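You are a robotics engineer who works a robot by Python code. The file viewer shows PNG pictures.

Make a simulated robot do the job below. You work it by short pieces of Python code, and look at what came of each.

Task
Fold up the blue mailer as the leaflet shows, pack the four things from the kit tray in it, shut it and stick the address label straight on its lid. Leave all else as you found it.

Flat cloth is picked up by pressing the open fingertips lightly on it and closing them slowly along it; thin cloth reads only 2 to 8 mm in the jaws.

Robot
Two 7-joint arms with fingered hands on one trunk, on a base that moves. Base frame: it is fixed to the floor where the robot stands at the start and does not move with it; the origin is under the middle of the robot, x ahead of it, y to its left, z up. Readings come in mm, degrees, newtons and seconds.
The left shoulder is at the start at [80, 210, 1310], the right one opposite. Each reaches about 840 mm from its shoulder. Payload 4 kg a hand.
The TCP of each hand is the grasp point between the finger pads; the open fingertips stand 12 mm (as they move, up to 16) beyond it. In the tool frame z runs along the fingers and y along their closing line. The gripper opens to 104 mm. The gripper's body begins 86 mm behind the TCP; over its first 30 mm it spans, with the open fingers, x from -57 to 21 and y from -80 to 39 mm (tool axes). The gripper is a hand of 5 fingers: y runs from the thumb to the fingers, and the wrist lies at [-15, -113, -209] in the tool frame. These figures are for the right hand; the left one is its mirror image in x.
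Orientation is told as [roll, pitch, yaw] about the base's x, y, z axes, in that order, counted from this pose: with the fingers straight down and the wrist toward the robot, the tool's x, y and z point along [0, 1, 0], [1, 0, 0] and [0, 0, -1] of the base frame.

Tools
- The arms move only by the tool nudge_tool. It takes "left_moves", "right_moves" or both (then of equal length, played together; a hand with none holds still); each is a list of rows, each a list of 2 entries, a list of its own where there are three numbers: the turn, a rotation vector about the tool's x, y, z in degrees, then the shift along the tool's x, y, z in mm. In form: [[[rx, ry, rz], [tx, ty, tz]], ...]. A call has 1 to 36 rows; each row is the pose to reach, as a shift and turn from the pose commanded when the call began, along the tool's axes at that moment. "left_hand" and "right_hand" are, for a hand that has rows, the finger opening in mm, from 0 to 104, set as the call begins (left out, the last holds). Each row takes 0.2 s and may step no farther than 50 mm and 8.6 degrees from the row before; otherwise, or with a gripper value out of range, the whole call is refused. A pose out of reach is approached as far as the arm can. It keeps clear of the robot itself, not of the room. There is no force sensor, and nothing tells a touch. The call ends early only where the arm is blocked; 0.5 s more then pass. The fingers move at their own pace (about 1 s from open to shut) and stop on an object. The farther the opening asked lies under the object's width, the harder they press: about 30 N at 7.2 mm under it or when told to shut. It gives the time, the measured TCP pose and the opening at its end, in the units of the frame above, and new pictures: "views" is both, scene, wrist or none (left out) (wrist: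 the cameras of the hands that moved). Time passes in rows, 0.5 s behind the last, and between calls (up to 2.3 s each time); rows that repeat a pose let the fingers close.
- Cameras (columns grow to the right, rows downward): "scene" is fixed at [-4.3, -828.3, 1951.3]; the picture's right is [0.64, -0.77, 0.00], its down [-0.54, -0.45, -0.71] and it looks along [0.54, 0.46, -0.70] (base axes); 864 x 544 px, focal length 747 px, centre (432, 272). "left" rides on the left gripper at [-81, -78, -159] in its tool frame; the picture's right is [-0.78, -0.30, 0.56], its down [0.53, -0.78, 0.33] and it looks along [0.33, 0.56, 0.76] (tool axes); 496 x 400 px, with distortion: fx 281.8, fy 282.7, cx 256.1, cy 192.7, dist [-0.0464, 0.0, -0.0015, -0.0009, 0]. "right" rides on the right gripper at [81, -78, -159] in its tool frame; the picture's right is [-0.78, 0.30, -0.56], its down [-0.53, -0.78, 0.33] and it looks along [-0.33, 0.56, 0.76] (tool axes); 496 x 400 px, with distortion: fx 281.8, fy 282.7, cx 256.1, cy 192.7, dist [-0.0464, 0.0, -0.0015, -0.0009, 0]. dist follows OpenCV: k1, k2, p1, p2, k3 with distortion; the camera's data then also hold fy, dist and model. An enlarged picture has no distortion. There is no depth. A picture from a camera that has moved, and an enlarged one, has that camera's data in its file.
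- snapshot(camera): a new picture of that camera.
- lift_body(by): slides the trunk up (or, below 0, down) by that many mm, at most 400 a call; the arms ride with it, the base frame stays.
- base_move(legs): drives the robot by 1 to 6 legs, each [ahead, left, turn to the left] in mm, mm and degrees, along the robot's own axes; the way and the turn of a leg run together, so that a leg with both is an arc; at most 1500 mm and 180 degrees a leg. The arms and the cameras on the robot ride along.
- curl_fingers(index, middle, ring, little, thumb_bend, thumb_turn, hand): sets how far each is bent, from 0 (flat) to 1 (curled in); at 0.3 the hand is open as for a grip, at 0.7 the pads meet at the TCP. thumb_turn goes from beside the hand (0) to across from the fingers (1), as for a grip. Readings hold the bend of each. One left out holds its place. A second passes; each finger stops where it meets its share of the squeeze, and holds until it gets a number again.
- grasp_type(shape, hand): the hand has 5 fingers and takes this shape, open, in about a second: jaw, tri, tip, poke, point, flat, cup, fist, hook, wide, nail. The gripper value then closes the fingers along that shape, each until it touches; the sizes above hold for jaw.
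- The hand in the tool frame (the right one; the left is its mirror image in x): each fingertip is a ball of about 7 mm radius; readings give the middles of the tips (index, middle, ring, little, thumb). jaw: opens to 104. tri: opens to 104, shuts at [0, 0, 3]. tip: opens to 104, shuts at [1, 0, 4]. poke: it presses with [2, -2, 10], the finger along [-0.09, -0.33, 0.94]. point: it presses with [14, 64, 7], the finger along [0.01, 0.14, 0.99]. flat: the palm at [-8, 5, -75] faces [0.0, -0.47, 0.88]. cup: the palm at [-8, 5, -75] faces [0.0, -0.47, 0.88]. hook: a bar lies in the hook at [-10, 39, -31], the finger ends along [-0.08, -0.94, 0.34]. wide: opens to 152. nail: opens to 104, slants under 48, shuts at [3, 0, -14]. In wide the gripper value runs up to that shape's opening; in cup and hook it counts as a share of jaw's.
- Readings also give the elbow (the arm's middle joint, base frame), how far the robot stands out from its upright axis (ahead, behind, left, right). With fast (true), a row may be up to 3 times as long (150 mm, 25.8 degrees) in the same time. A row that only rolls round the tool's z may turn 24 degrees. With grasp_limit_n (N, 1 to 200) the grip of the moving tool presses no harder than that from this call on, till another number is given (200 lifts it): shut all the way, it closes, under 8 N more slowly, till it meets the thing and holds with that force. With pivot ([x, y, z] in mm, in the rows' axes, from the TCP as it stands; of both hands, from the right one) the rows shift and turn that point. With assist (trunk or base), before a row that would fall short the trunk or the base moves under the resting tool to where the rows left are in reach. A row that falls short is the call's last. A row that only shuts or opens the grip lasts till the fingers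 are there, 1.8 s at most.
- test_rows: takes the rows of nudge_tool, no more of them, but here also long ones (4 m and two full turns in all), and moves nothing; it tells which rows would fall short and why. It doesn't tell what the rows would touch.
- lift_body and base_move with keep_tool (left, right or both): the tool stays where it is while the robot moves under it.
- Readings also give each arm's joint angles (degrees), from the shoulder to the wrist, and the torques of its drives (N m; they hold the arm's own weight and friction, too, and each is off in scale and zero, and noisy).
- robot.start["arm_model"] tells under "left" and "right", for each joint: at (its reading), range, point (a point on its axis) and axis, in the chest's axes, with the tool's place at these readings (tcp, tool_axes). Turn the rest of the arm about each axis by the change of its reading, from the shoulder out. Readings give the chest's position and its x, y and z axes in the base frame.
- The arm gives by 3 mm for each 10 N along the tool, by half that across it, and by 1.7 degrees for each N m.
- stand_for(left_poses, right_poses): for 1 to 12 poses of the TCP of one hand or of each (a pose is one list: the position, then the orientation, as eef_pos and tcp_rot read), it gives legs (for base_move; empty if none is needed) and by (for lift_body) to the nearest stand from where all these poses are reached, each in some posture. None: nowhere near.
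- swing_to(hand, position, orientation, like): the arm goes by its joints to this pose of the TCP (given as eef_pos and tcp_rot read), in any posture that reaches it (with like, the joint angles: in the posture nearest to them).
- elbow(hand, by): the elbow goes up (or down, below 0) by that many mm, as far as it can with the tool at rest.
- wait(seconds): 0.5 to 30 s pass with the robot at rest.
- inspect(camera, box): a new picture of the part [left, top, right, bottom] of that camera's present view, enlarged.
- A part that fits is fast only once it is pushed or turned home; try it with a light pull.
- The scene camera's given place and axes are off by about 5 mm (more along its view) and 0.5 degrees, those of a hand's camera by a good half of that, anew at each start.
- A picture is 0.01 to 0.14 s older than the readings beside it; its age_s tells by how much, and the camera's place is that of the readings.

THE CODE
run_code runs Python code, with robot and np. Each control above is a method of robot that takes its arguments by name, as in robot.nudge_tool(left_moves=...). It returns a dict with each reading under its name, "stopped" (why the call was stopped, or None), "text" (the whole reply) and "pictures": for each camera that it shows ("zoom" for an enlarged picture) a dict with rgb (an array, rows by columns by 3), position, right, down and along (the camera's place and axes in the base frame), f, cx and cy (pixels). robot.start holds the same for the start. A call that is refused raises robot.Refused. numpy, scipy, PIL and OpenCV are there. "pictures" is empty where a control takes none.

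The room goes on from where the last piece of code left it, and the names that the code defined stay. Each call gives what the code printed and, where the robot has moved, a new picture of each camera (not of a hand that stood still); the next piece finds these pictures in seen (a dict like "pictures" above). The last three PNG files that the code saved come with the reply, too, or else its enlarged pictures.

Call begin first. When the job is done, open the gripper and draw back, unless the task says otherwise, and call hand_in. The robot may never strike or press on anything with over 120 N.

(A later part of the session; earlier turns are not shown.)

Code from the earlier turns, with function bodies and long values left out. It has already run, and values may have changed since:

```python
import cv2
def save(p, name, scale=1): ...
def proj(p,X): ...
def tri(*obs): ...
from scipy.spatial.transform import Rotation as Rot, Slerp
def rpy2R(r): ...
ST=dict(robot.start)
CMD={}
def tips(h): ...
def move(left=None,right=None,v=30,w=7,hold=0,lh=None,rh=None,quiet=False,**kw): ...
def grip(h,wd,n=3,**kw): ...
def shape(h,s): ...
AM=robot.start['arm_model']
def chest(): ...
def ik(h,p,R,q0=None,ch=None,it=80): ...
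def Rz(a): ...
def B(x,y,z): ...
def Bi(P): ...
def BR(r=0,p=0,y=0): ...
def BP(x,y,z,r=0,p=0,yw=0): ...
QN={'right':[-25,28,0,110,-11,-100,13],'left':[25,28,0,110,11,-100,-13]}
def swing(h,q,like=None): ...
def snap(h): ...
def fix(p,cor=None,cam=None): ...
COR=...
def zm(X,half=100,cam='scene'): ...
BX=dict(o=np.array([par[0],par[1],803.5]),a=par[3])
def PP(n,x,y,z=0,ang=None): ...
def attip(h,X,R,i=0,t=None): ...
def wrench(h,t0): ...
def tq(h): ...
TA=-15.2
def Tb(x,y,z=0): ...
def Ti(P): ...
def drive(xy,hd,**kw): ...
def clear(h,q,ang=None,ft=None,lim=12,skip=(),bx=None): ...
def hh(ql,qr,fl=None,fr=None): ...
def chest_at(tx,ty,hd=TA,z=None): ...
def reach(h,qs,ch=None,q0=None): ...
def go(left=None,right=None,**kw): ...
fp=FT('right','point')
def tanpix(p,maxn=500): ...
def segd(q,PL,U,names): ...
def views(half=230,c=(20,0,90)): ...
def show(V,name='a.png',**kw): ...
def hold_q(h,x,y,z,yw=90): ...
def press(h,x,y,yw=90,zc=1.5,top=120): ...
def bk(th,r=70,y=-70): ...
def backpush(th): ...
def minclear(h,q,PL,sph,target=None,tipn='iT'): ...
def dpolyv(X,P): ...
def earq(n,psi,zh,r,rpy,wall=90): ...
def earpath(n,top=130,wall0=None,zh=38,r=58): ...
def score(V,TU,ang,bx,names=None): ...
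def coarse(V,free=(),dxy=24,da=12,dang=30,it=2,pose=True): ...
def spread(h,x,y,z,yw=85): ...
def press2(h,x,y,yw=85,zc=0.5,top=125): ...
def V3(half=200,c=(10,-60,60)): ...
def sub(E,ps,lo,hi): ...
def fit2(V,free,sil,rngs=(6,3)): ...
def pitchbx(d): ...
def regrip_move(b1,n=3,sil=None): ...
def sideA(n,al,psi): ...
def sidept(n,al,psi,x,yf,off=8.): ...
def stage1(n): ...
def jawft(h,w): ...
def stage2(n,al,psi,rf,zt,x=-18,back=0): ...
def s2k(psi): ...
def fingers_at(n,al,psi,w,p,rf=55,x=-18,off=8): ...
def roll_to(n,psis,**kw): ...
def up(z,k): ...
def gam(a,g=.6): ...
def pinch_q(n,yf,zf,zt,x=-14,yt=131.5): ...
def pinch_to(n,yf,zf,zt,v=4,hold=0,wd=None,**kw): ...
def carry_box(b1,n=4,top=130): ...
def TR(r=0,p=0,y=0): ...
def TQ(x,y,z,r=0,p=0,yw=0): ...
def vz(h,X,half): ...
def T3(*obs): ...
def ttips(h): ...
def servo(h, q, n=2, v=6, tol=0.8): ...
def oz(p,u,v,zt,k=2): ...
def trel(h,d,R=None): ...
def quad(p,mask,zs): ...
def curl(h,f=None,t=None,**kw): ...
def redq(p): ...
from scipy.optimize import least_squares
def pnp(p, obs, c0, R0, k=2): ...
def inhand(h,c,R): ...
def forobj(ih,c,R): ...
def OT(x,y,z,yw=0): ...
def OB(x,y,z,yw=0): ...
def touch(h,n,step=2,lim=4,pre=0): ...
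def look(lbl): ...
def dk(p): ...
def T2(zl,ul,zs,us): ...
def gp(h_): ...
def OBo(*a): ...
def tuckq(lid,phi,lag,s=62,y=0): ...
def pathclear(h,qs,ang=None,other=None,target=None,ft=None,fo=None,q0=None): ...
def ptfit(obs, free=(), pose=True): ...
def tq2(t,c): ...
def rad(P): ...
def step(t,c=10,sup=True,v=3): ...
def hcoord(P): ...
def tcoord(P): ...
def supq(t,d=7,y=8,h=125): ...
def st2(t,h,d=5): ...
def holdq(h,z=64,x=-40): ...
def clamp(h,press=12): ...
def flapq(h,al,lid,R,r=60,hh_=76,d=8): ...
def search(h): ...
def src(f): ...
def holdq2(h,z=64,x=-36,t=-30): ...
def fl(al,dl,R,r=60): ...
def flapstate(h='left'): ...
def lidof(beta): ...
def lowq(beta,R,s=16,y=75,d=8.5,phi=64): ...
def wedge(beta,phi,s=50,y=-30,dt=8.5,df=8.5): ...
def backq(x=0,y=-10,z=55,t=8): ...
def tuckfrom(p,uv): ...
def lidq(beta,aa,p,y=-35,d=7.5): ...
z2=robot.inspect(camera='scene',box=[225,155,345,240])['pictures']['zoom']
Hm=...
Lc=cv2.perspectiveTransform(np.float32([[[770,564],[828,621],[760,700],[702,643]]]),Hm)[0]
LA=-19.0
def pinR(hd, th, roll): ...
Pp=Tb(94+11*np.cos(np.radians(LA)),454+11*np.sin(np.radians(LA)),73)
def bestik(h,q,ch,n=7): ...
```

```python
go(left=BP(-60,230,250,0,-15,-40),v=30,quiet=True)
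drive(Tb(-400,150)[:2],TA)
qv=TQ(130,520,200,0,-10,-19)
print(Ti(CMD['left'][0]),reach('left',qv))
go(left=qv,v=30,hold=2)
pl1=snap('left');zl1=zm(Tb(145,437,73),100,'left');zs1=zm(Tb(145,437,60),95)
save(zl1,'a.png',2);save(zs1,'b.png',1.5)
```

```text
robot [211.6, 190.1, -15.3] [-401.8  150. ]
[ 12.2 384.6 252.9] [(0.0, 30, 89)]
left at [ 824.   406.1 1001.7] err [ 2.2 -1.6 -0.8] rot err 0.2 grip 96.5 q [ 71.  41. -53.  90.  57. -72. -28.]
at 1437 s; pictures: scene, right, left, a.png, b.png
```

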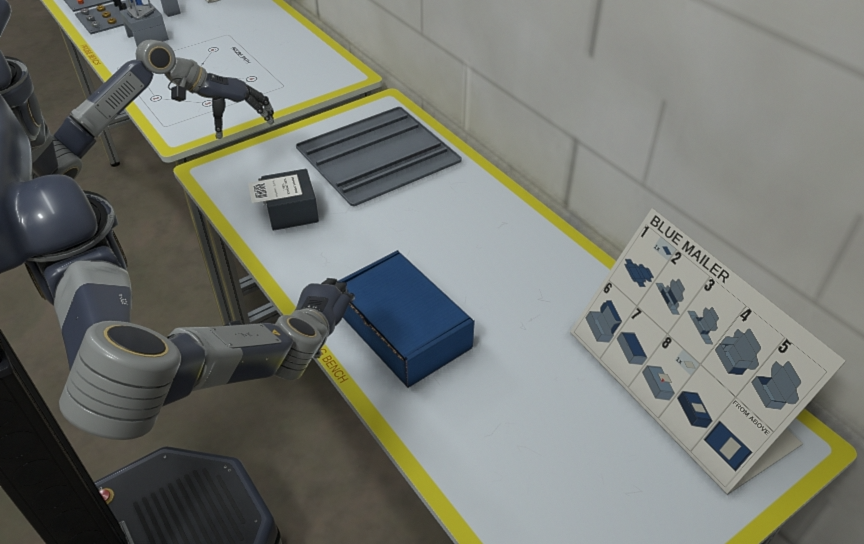

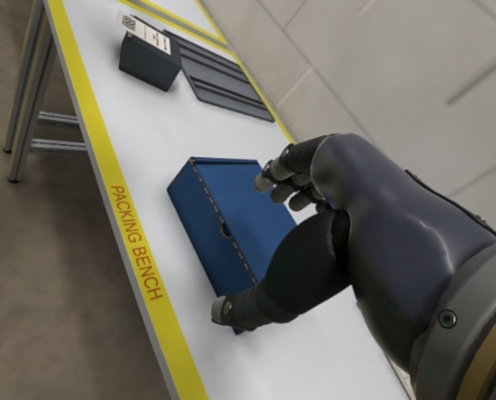

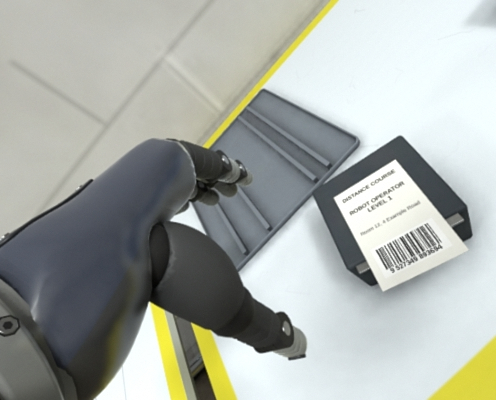

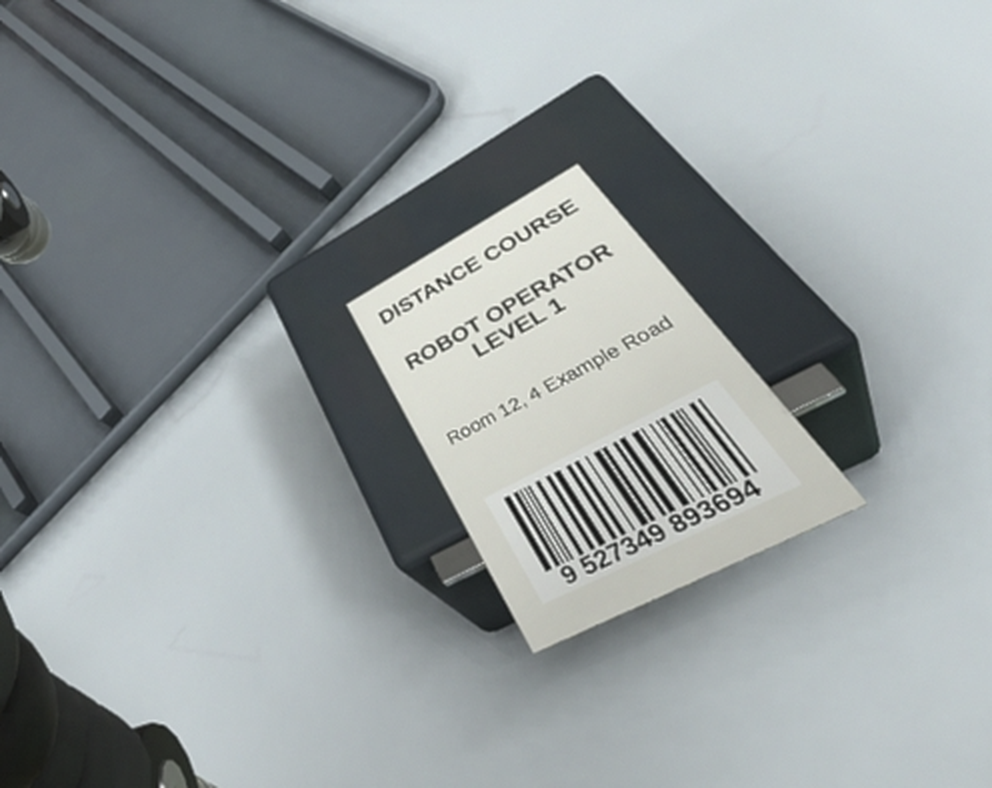

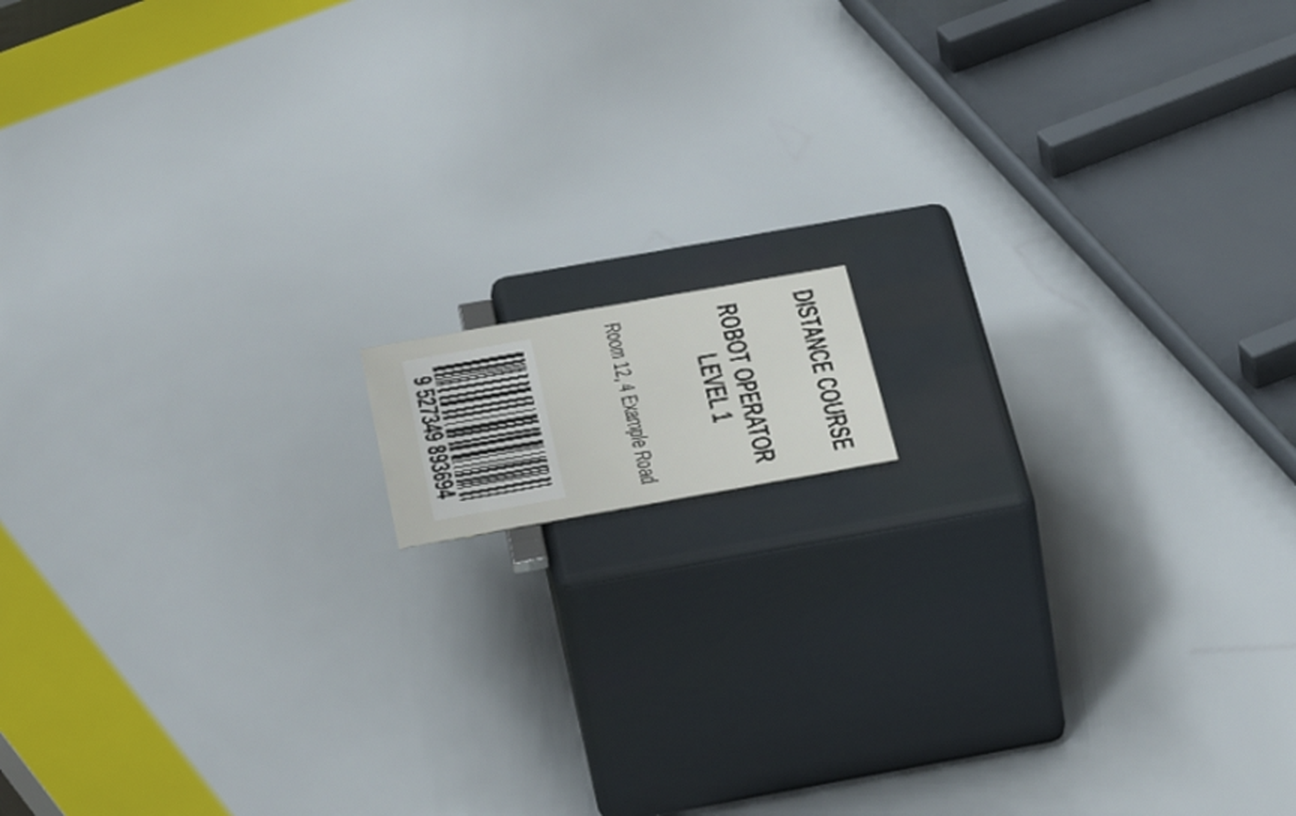

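```python
def TT(a,b):
    X,e=tri((fix(zl1),(a[0]-.5)/2,(a[1]-.5)/2),(fix(zs1),(b[0]-.25)/1.5,(b[1]-.25)/1.5));return X,e
prs=[((534,653),(361,349)),((346,303),(845,265)),((578,164),(899,459)),((867,504),(399,548)),((444,585),(458,305)),((845,391),(514,568))]
LC=[]
for a,b in prs:
    X,e=TT(a,b);LC.append(X);print(np.round(Ti(X),1),e)
LC=np.array(LC);C=LC[:4];print(np.linalg.norm(C-np.roll(C,-1,0),axis=1))
ux=(C[1]+C[2]-C[0]-C[3]);ux/=np.linalg.norm(ux);print('heading rel table',np.degrees(np.arctan2(ux[1],ux[0]))-TA,'slope',np.degrees(np.arcsin(ux[2])))
e0=(C[0]+C[3])/2;print('lip from end',(LC[4:]-e0)@ux,LC[4:,2]-e0[2],Ti(e0))
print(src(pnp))
```

```text
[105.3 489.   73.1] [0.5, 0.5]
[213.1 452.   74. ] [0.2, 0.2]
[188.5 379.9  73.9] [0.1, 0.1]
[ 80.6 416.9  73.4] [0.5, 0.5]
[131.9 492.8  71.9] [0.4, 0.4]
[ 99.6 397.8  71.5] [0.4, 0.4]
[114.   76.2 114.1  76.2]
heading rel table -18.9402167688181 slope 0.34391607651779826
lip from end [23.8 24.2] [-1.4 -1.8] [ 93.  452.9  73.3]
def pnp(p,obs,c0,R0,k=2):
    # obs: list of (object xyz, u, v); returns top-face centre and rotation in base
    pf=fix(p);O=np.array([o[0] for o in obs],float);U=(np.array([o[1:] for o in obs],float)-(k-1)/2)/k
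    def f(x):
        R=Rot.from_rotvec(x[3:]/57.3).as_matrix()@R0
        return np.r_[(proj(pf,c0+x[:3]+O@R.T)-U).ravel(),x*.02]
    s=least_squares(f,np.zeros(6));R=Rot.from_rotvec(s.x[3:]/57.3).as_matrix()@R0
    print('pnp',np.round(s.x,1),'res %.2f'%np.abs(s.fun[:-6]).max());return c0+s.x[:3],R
at 1437 s; pictures: none, as the robot has not moved
```

```python
hdL=np.degrees(np.arctan2(ux[1],ux[0]));ux0=np.array([np.cos(np.radians(hdL)),np.sin(np.radians(hdL)),0]);e0[2]=802.5+73.4
RP=pinR(hdL,0,180)
shape('left','tri');grip('left',0,6,grasp_limit_n=200);ft0=np.array(ST['left_fingertips'],float);print(np.round(ft0,1),ST['left_grip_width'])
grip('left',30,4);ft30=np.array(ST['left_fingertips'],float);print(np.round(ft30,1),ST['left_grip_width'])
go(left=TQ(60,500,290,0,-25,-19),v=30,quiet=True)
qh=(e0-30*ux0+[0,0,210],pinR(hdL,15,180))
ch=chest();qq,e,m,pts=ik('left',*qh,np.array([6,-3,25,88,49,-57,113.]),ch);print(np.round(qq),e,m,np.round(Ti(pts[[3,5]])))
for d,z in((60,0),(30,0),(-8,0),(40,60)):
    q2,e,m,pts=ik('left',e0-d*ux0+[0,0,z],RP,qq,ch);print(d,z,np.round(q2),round(e,1),round(m),np.round(Ti(pts[[3,5]])).tolist())
```

```text
[[ -6.6   4.    4.2]
 [  9.8   0.    1.7]
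 [ 25.1  -6.  -63.8]
 [ 36.9  -6.3 -69.4]
 [  0.3  -0.2   1.2]] 0.0
[[ -8.3  22.7   4.6]
 [  8.5  22.2   4.5]
 [ 24.9  -6.8 -55.1]
 [ 36.2  -8.  -61.9]
 [  0.6 -23.2   3.1]] 29.7
[  59.   23.  -29.  120.   40. -107.  156.] 2.3626670910384423e-13 8.082021051865397 [[-274.  454.  205.]
 [-104.  505.  447.]]
60 0 [ 52. -11.  -4.  95.  52. -68. 100.] 0.0 47 [[-367.0, 302.0, 196.0], [-167.0, 526.0, 187.0]]
30 0 [ 53.  -8. -10.  93.  50. -64. 104.] 0.0 51 [[-360.0, 314.0, 193.0], [-138.0, 516.0, 187.0]]
-8 0 [ 52.  -4. -17.  90.  47. -59. 110.] 0.0 55 [[-349.0, 333.0, 189.0], [-102.0, 504.0, 187.0]]
40 60 [ 53.  -8.  -9. 104.  47. -73. 112.] 0.0 42 [[-360.0, 314.0, 192.0], [-148.0, 520.0, 247.0]]
at 1448 s; pictures: scene, left
```

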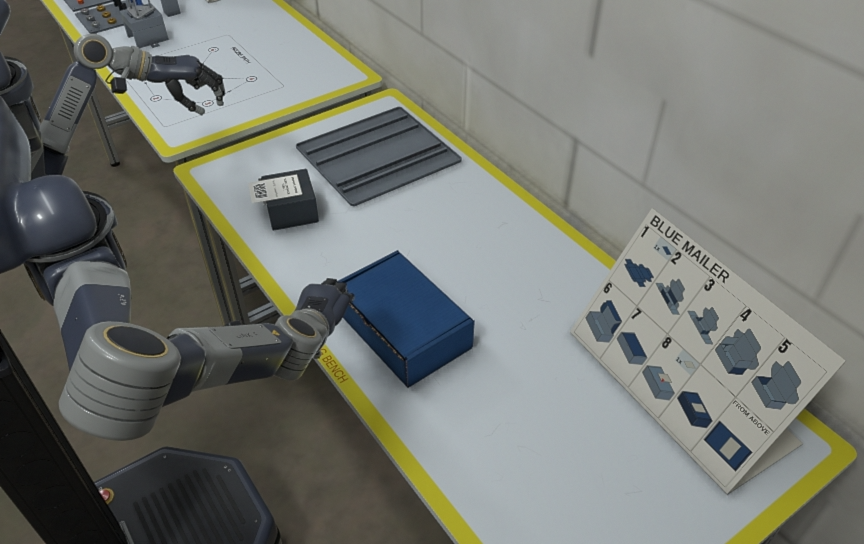

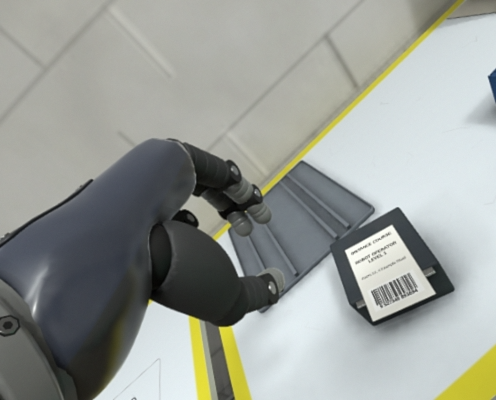

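```python
qh=(e0-70*ux0+[0,0,170],RP)
qq,e,m,pts=ik('left',*qh,np.array([53,-8,-9,104,47,-73,112.]),ch);print(np.round(qq),e,m)
swing('left',qh,like=qq)
q1=(e0-45*ux0+[0,0,0],RP)
go(left=q1,v=25,hold=2)
print(np.round(Ti(tips('left')),1))
zl1=zm(e0+30*ux0,80,'left');zs1=zm(e0,110)
save(zl1,'a.png',2);save(zs1,'b.png',1.5)
```

```text
[ 47.  -1.   3. 122.  48. -93. 127.] 2.6893546726769277e-13 21.95615592014171
code234:4: UserWarning: Gimbal lock detected. Setting third angle to zero since it is not possible to uniquely determine all angles.
  swing('left',qh,like=qq)
left swung to [-135.9  518.9  242.6] [ 60.  -2. -10. 122.  48. -94. 126.]
left at [731.7 378.7 874.5] err [ 0.5  0.7 -1.4] rot err 0.2 grip 29.7 q [ 57. -10. -10.  94.  50. -67. 101.]
[[ 56.7 474.6  49.8]
 [ 52.2 458.9  49.8]
 [ -9.5 462.5  78.9]
 [-19.6 454.   80.1]
 [ 53.4 466.8  95.2]]
at 1454 s; pictures: scene, left, a.png, b.png
```

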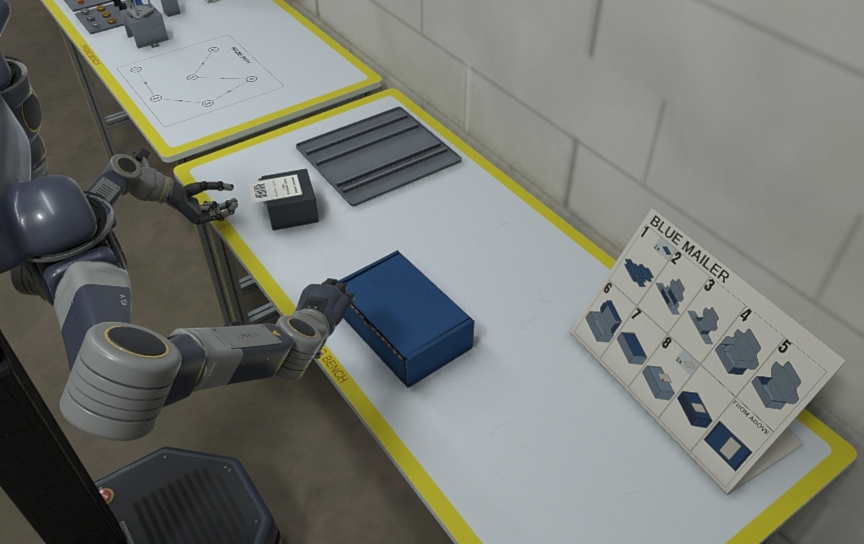

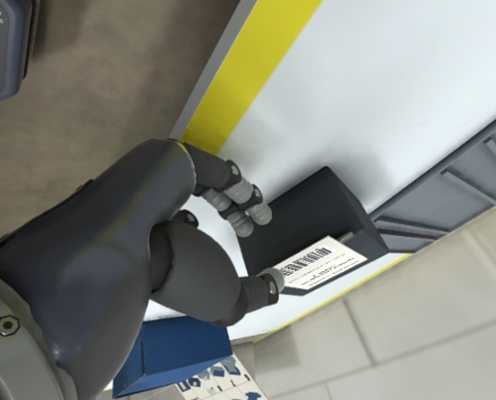

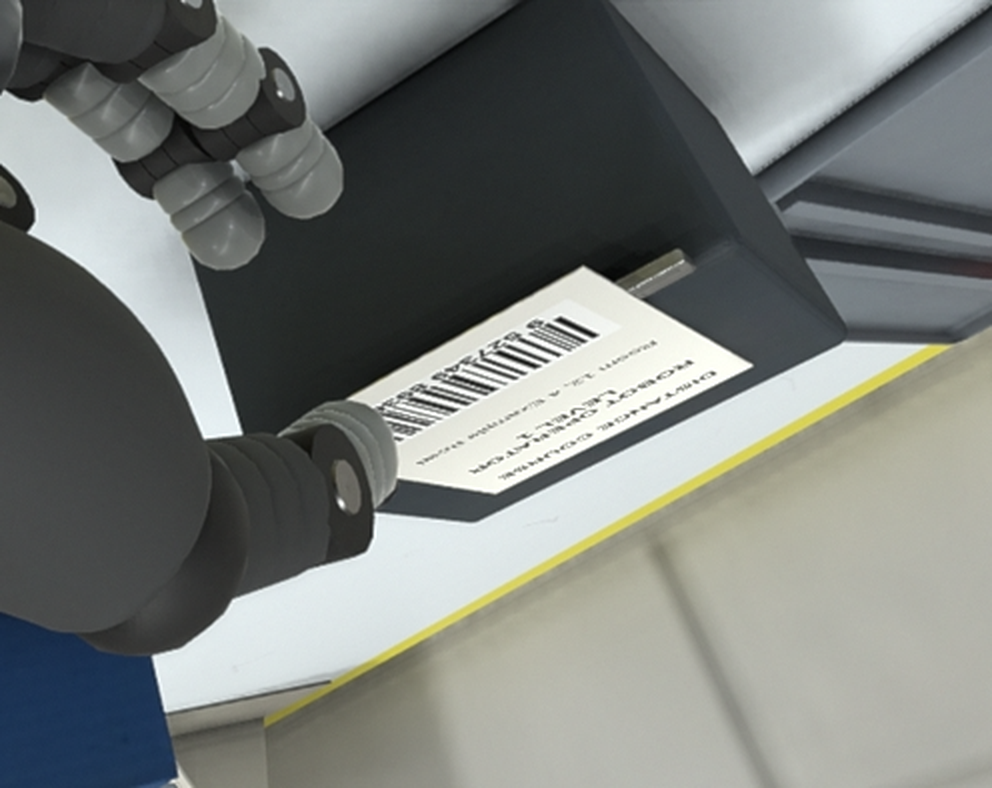

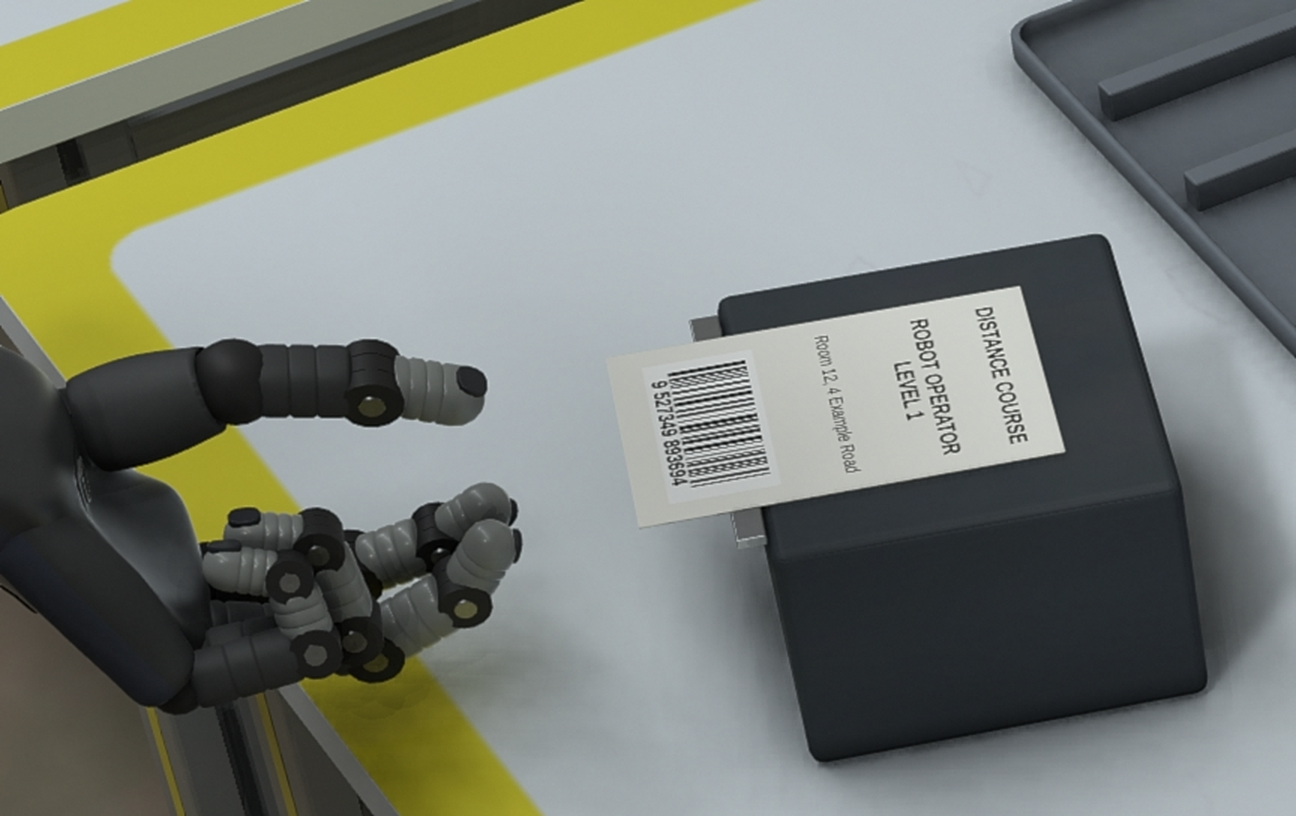

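```python
print(proj(fix(zl1),C[:3])*2+.5)
print(proj(fix(zs1),tips('left')[[0,1,4]])*1.5+.25)
Rl=Rz(hdL);LO=np.array([[-57,38.1,0],[57,38.1,0],[57,-38.1,0],[-57,-38.1,0]]);cl=C.mean(0)
pf=fix(zl1);U=(np.array([(583,266),(752,366),(497,494)])-.5)/2
s=least_squares(lambda x:np.r_[(proj(pf,C[:3]+Rl@x)-U).ravel(),x*[.15,.02,.02]],np.zeros(3));print('label seen shifted by',np.round(s.x,1),np.round(s.fun,1))
```

```text
[[606.7 275.8]
 [766.5 375.7]
 [507.  502.8]]
[[478.3 517.2]
 [487.4 553.6]
 [447.9 403.8]]
label seen shifted by [ 0.2 -2.5 -3.6] [ 1.5 -0.4 -0.9  0.6 -1.3 -0.1  0.  -0.  -0.1]
at 1454 s; pictures: none, as the robot has not moved
```

```python
bias=Rl@np.array([-1.5,-2,-3.2])
q2=(e0+7*ux0+bias,RP)
go(left=[(e0-20*ux0+bias,RP),q2],v=8,hold=1);print(servo('left',q2,n=2,v=3))
print(np.round((tips('left')-bias-e0)@Rl,1))
zl1=zm(e0+20*ux0,70,'left');zs1=zm(e0+20*ux0,80)
save(zl1,'a.png',2);save(zs1,'b.png',1.5)
print(proj(fix(zl1),C[:3]+bias)*2+.5)
```

```text
left at [776.  349.1 873.1] err [4.1 1.1 0.4] rot err 0.1 grip 29.7 q [ 52.  -4. -17.  90.  48. -59. 110.]
[ 0.4  0.3 -0.6]
[[ 10.5   7.4 -21.6]
 [ 11.3  -8.9 -21.6]
 [-48.2 -25.4   7.5]
 [-55.  -36.7   8.7]
 [ 10.   -1.1  23.8]]
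[[613.  250.1]
 [818.9 387.9]
 [549.6 525.8]]
at 1457 s; pictures: scene, left, a.png, b.png
```

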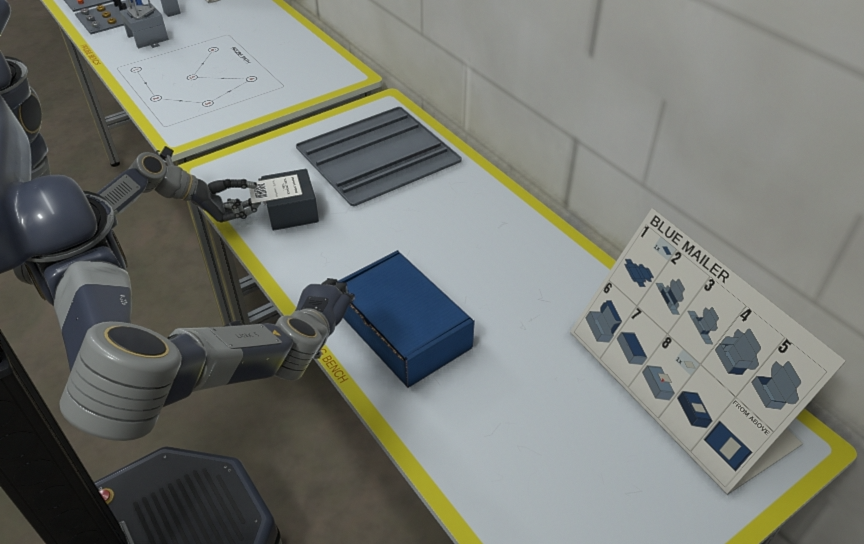

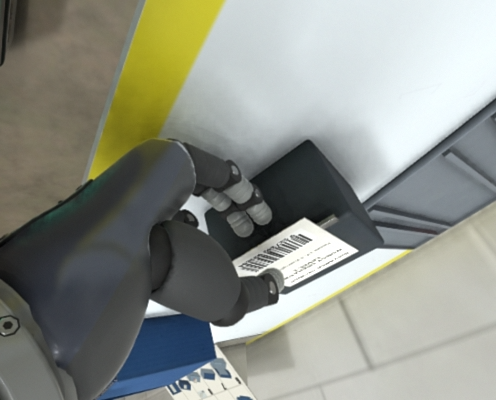

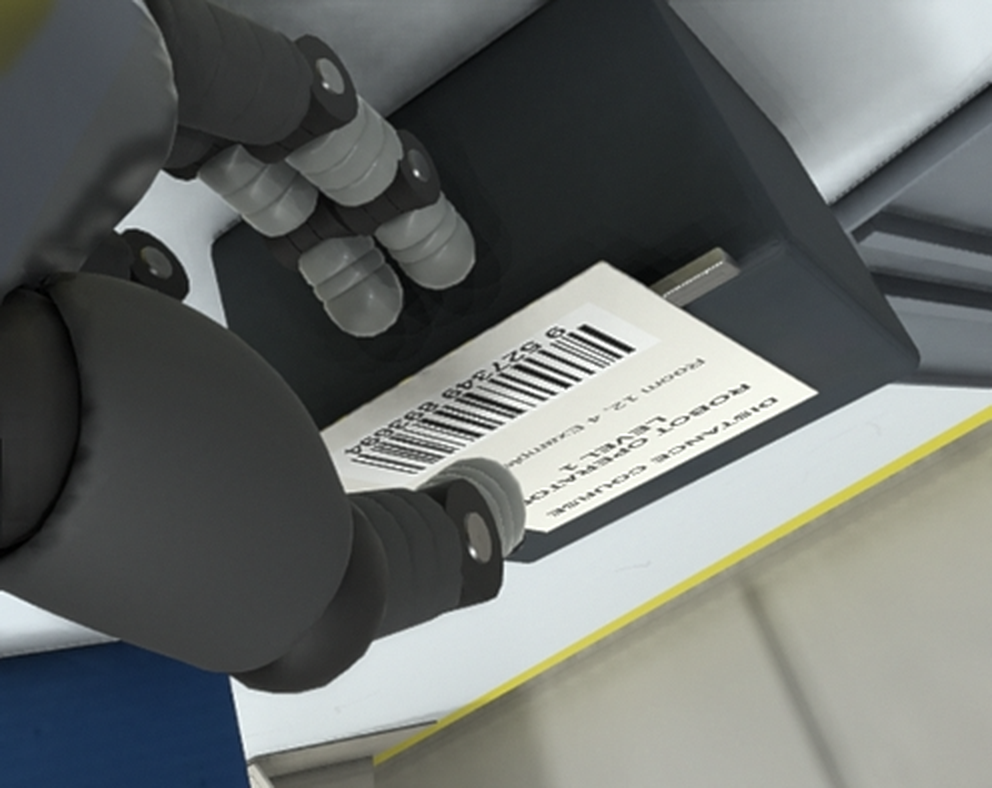

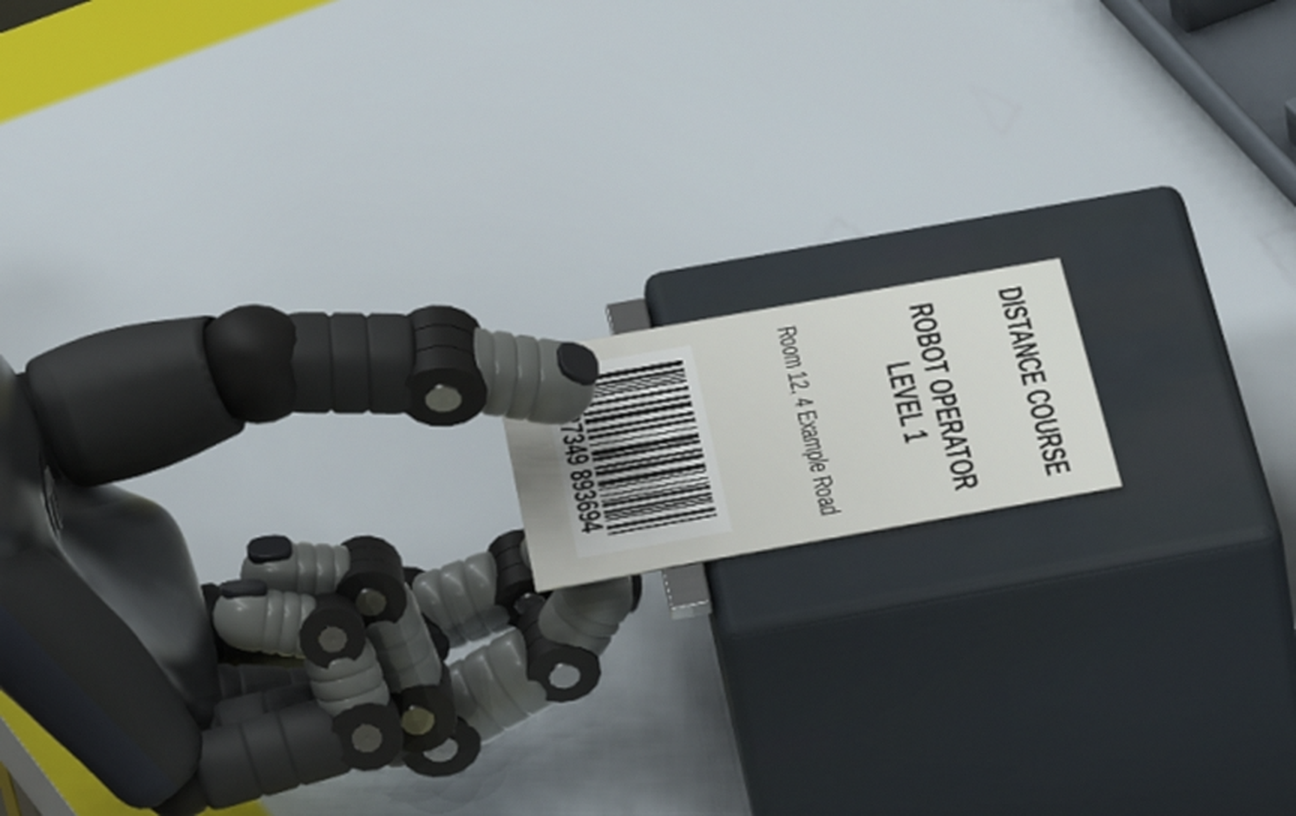

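```python
move(left=(CMD['left'][0]+1.5*ux0,RP),v=2,quiet=True)
grip('left',12,4,grasp_limit_n=7);print(np.round(ST['left_fingertips'],1)[[0,1,4]].tolist(),ST['left_grip_width'])
grip('left',0,8,grasp_limit_n=7);print(np.round(ST['left_fingertips'],1)[[0,1,4]].tolist(),ST['left_grip_width'])
print(np.round((tips('left')-bias-e0)@Rl,1)[[0,1,4]])
zl1=zm(e0+20*ux0,70,'left');zs1=zm(e0+20*ux0,80)
save(zl1,'a.png',2);save(zs1,'b.png',1.5)
```

```text
[[-10.6, 12.8, 3.8], [8.7, 13.6, 3.7], [-0.1, -14.1, 3.2]] 11.6
[[-7.9, 3.3, 4.1], [9.0, 4.1, 3.0], [0.6, -8.3, 2.8]] 0.1
[[ 12.4   6.3  -2.8]
 [ 11.3 -10.6  -3.6]
 [ 11.1  -2.2   8.8]]
at 1462 s; pictures: scene, left, a.png, b.png
```

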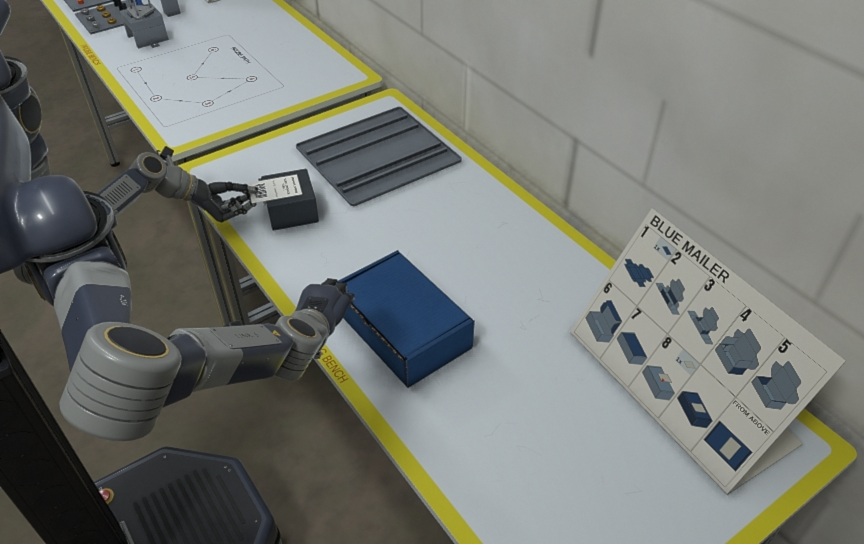

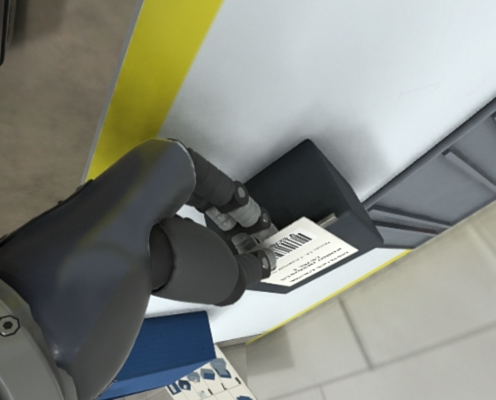

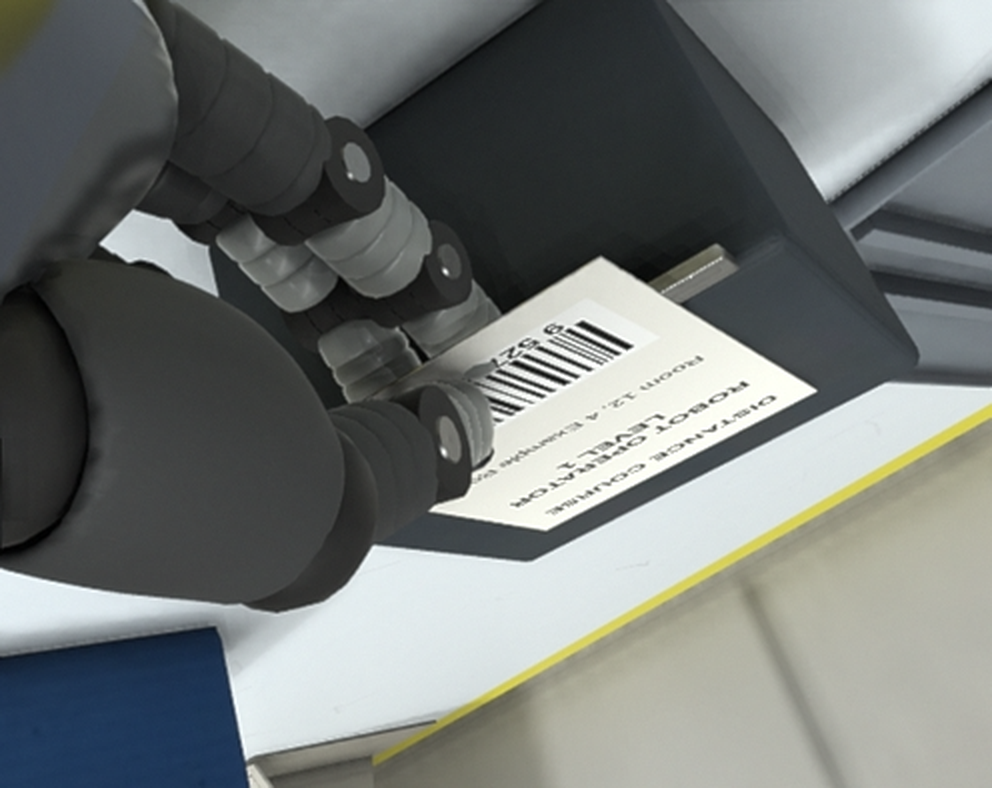

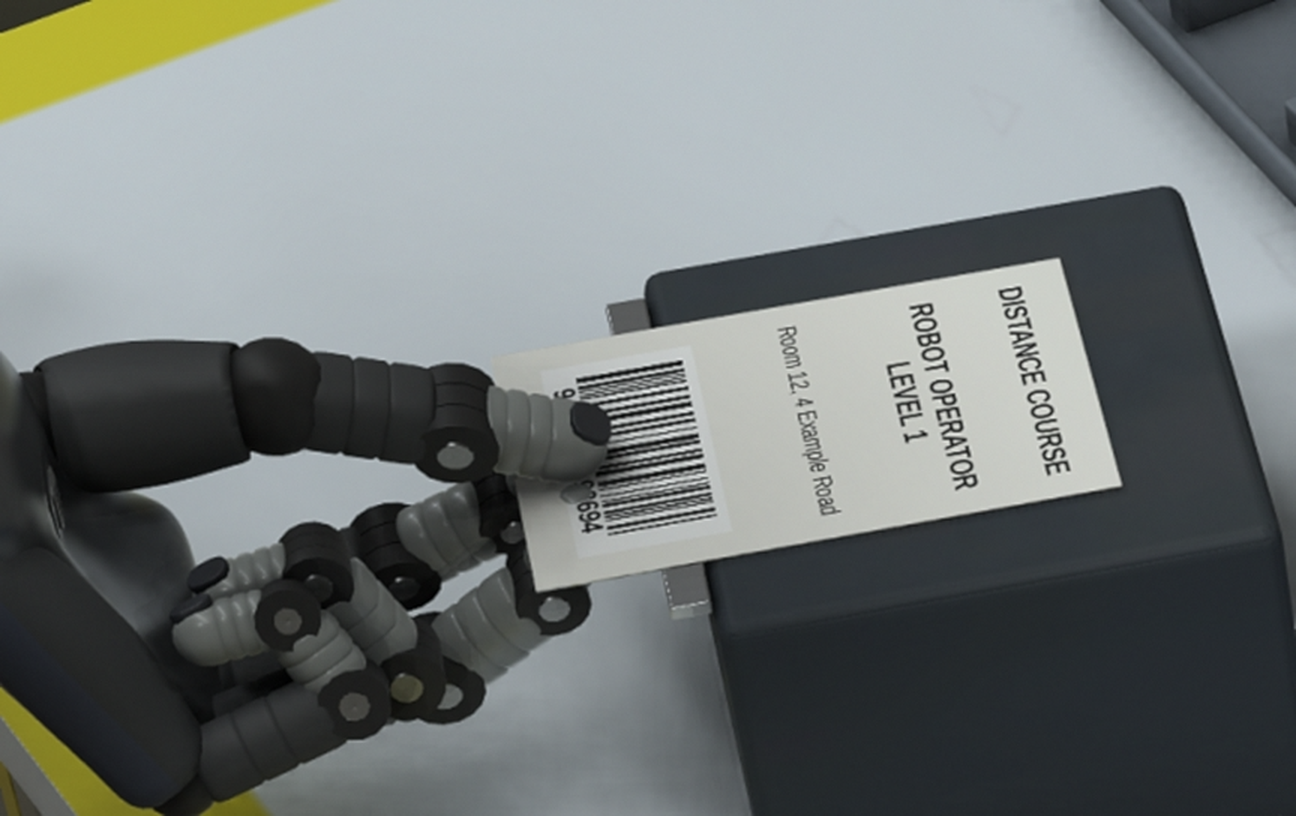

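```python
t0L=tq('left')
move(left=(CMD['left'][0]-1*ux0+[0,0,6],RP),v=1.5,hold=2,quiet=True)
print(np.round(ST['left_fingertips'],1)[[0,1,4]].tolist(),wrench('left',t0L),np.round((tips('left')-bias-e0)@Rl,1)[[0,1,4]].tolist())
zl1=zm(e0+20*ux0,70,'left');zs1=zm(e0+20*ux0,80);zr1=zm(e0+45*ux0,90,'right')
save(zl1,'a.png',2);save(zs1,'b.png',1.5);save(zr1,'c.png',2)
```

```text
[[-7.9, 3.3, 4.1], [8.7, 4.8, 1.9], [-0.6, -8.3, 1.7]] [-3.4 -0.3 -1. ] [[11.1, 6.5, 3.1], [9.0, -10.1, 1.6], [8.8, -0.8, 14.7]]
at 1463 s; pictures: scene, left, a.png, b.png, c.png
```

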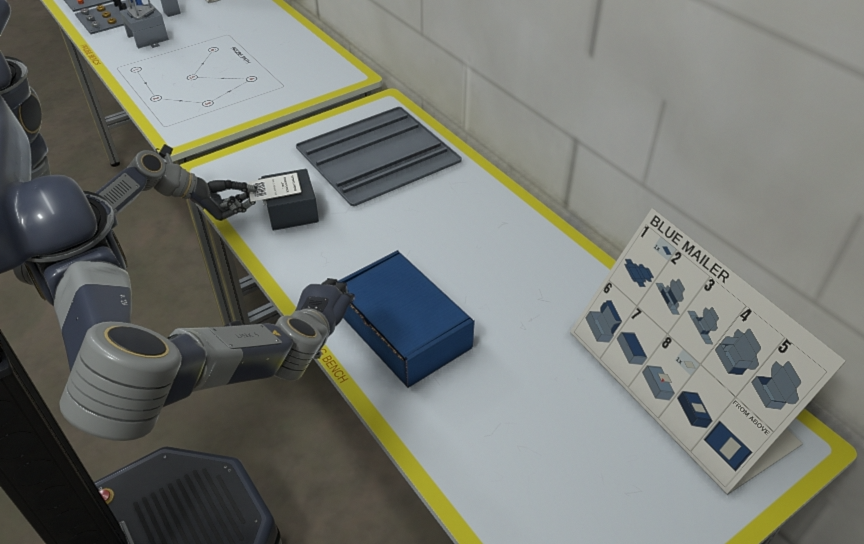

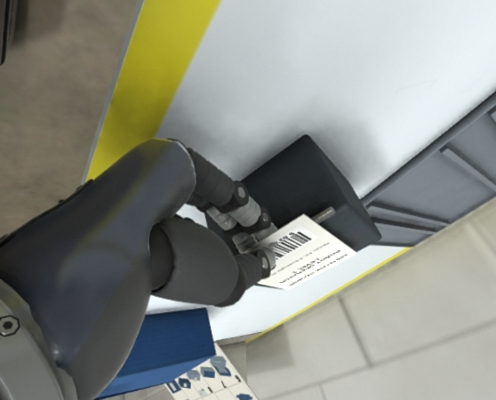

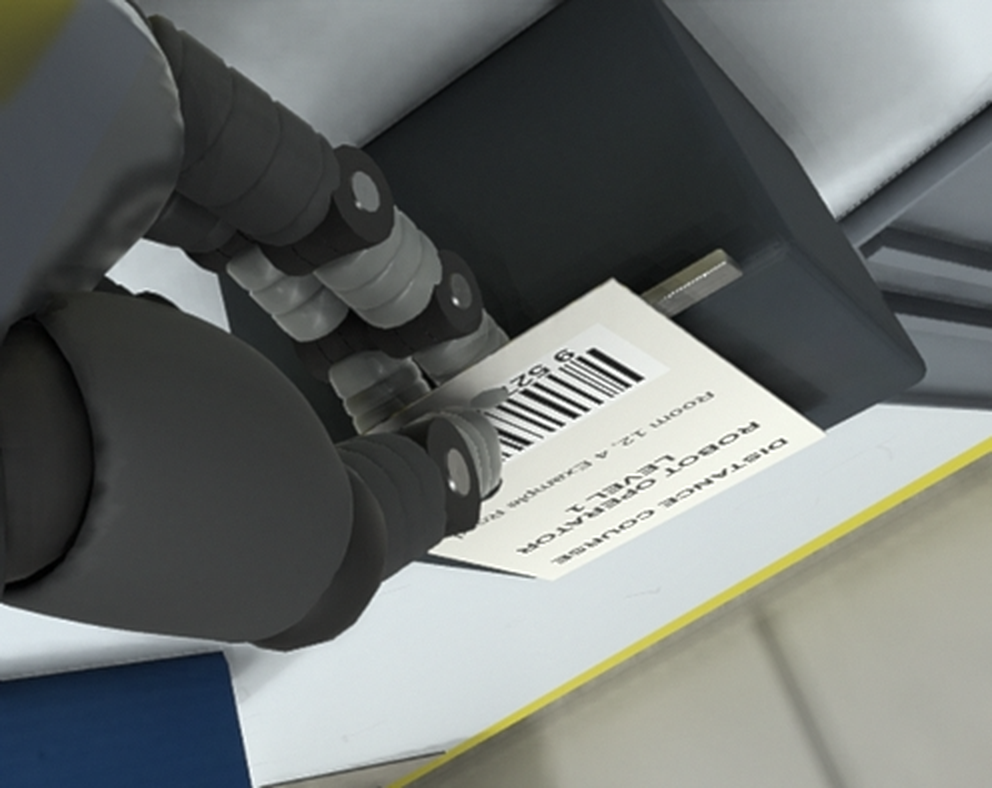

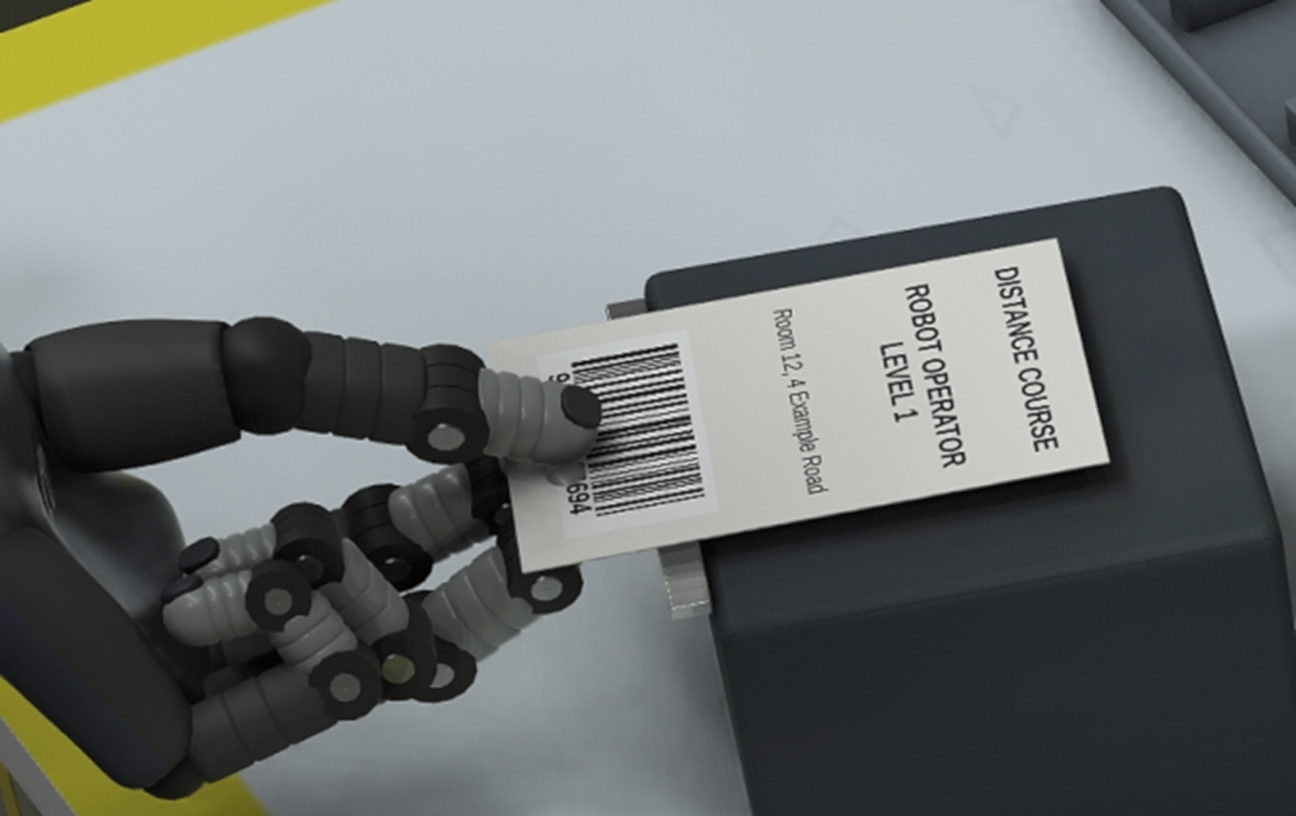

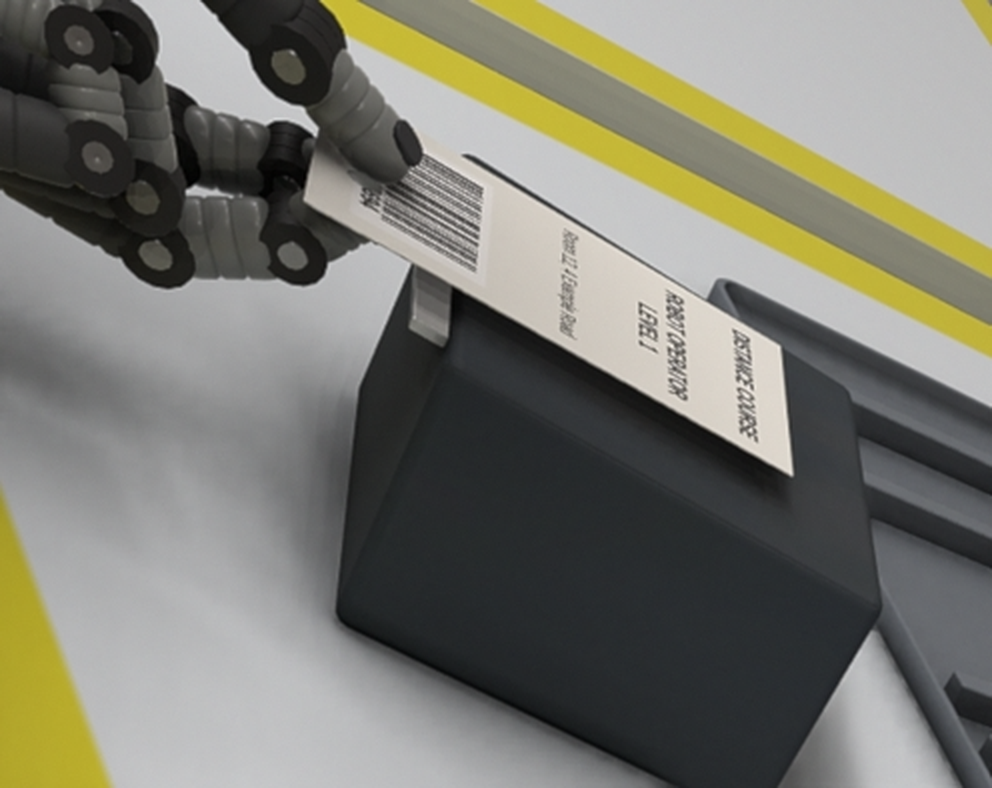

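```python
go(left=[(CMD['left'][0]+[0,0,25],RP),(CMD['left'][0]-20*ux0+[0,0,100],RP)],v=8,hold=1,quiet=True)
print(np.round(ST['left_fingertips'],1)[[0,1,4]].tolist())
ftlab=np.array(ST['left_fingertips'],float)
zlid=lambda x: PP('lid',161.5+(76.8-x),0,-1.5)[2]
print(zlid(56),zlid(-56))
def placeq(th,up=0,L=105.):
    R=pinR(BX['a'],th,180);return (B(55.5,-19.4,zlid(56)+up)-L*R[:,2],R)
for th in(18,22,26,30):
    q=placeq(th);print(th,np.round(Bi(q[0])),clear('left',q,None,ftlab,lim=15))
qp=attip('right',B(48,-19,96),BR(0,0,80),t=fp[0])
print(hh(placeq(26),qp,ftlab,fp),clear('right',qp,None,fp,lim=30))
for tx,ty in((-400,-100),(-400,-200),(-350,-150),(-330,-220),(-380,-280)):
    ch=chest_at(tx,ty);o=[]
    for q in(placeq(26),placeq(5,80),placeq(45,-15)):
        q2,e,m,pts=ik('left',*q,np.array(ST['left_joint angles'],float),ch);o.append((round(e,1),round(m),round(q2[3])))
    print(tx,ty,o,np.round(q2),reach('right',[qp,attip('right',B(-48,12,96),BR(0,0,80),t=fp[0])],ch))
```

```text
[[-7.9, 3.3, 4.1], [8.7, 4.8, 1.9], [0.1, -7.7, 2.9]]
84.6298875507384 83.18363375573463
18 [-44. -19. 117.] {'front': ('m', 3), 'lid': ('m', 3), 'tuck': ('m', 3)}
22 [-42. -19. 124.] {'front': ('m', 12), 'lid': ('m', 12), 'tuck': ('m', 12)}
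26 [-39. -19. 131.] {}
30 [-35. -19. 137.] {}
('tT', 'tT', 61) {'back': ('iT', 24), 'lid': ('iT', 5)}
-400 -100 [(np.float64(0.0), 16, 85), (np.float64(0.0), 4, 96), (np.float64(0.0), 2, 68)] [-58.  84. 106.  68. -89. -65. 170.] [(0.0, 10, 12), (0.0, 35, 57)]
-400 -200 [(np.float64(0.0), 34, 94), (np.float64(0.0), 13, 106), (np.float64(0.0), 19, 77)] [-51.  80. 101.  77. -79. -70. 153.] [(126.6, 1, 3), (0.0, 42, 46)]
-350 -150 [(np.float64(0.0), 9, 101), (np.float64(0.0), 8, 110), (np.float64(0.0), 16, 86)] [-63.  83. 106.  86. -80. -67. 156.] [(0.0, 35, 37), (0.0, 37, 67)]
-330 -220 [(np.float64(0.0), 10, 109), (np.float64(0.0), 15, 119), (np.float64(0.0), 30, 95)] [-59.  80. 105.  95. -73. -70. 142.] [(0.0, 34, 36), (0.0, 41, 64)]
-380 -280 [(np.float64(0.0), 39, 101), (np.float64(0.0), 12, 112), (np.float64(0.0), 33, 85)] [-44.  77.  99.  85. -72. -74. 139.] [(88.2, 1, 3), (0.0, 35, 37)]
at 1467 s; pictures: scene, left
```

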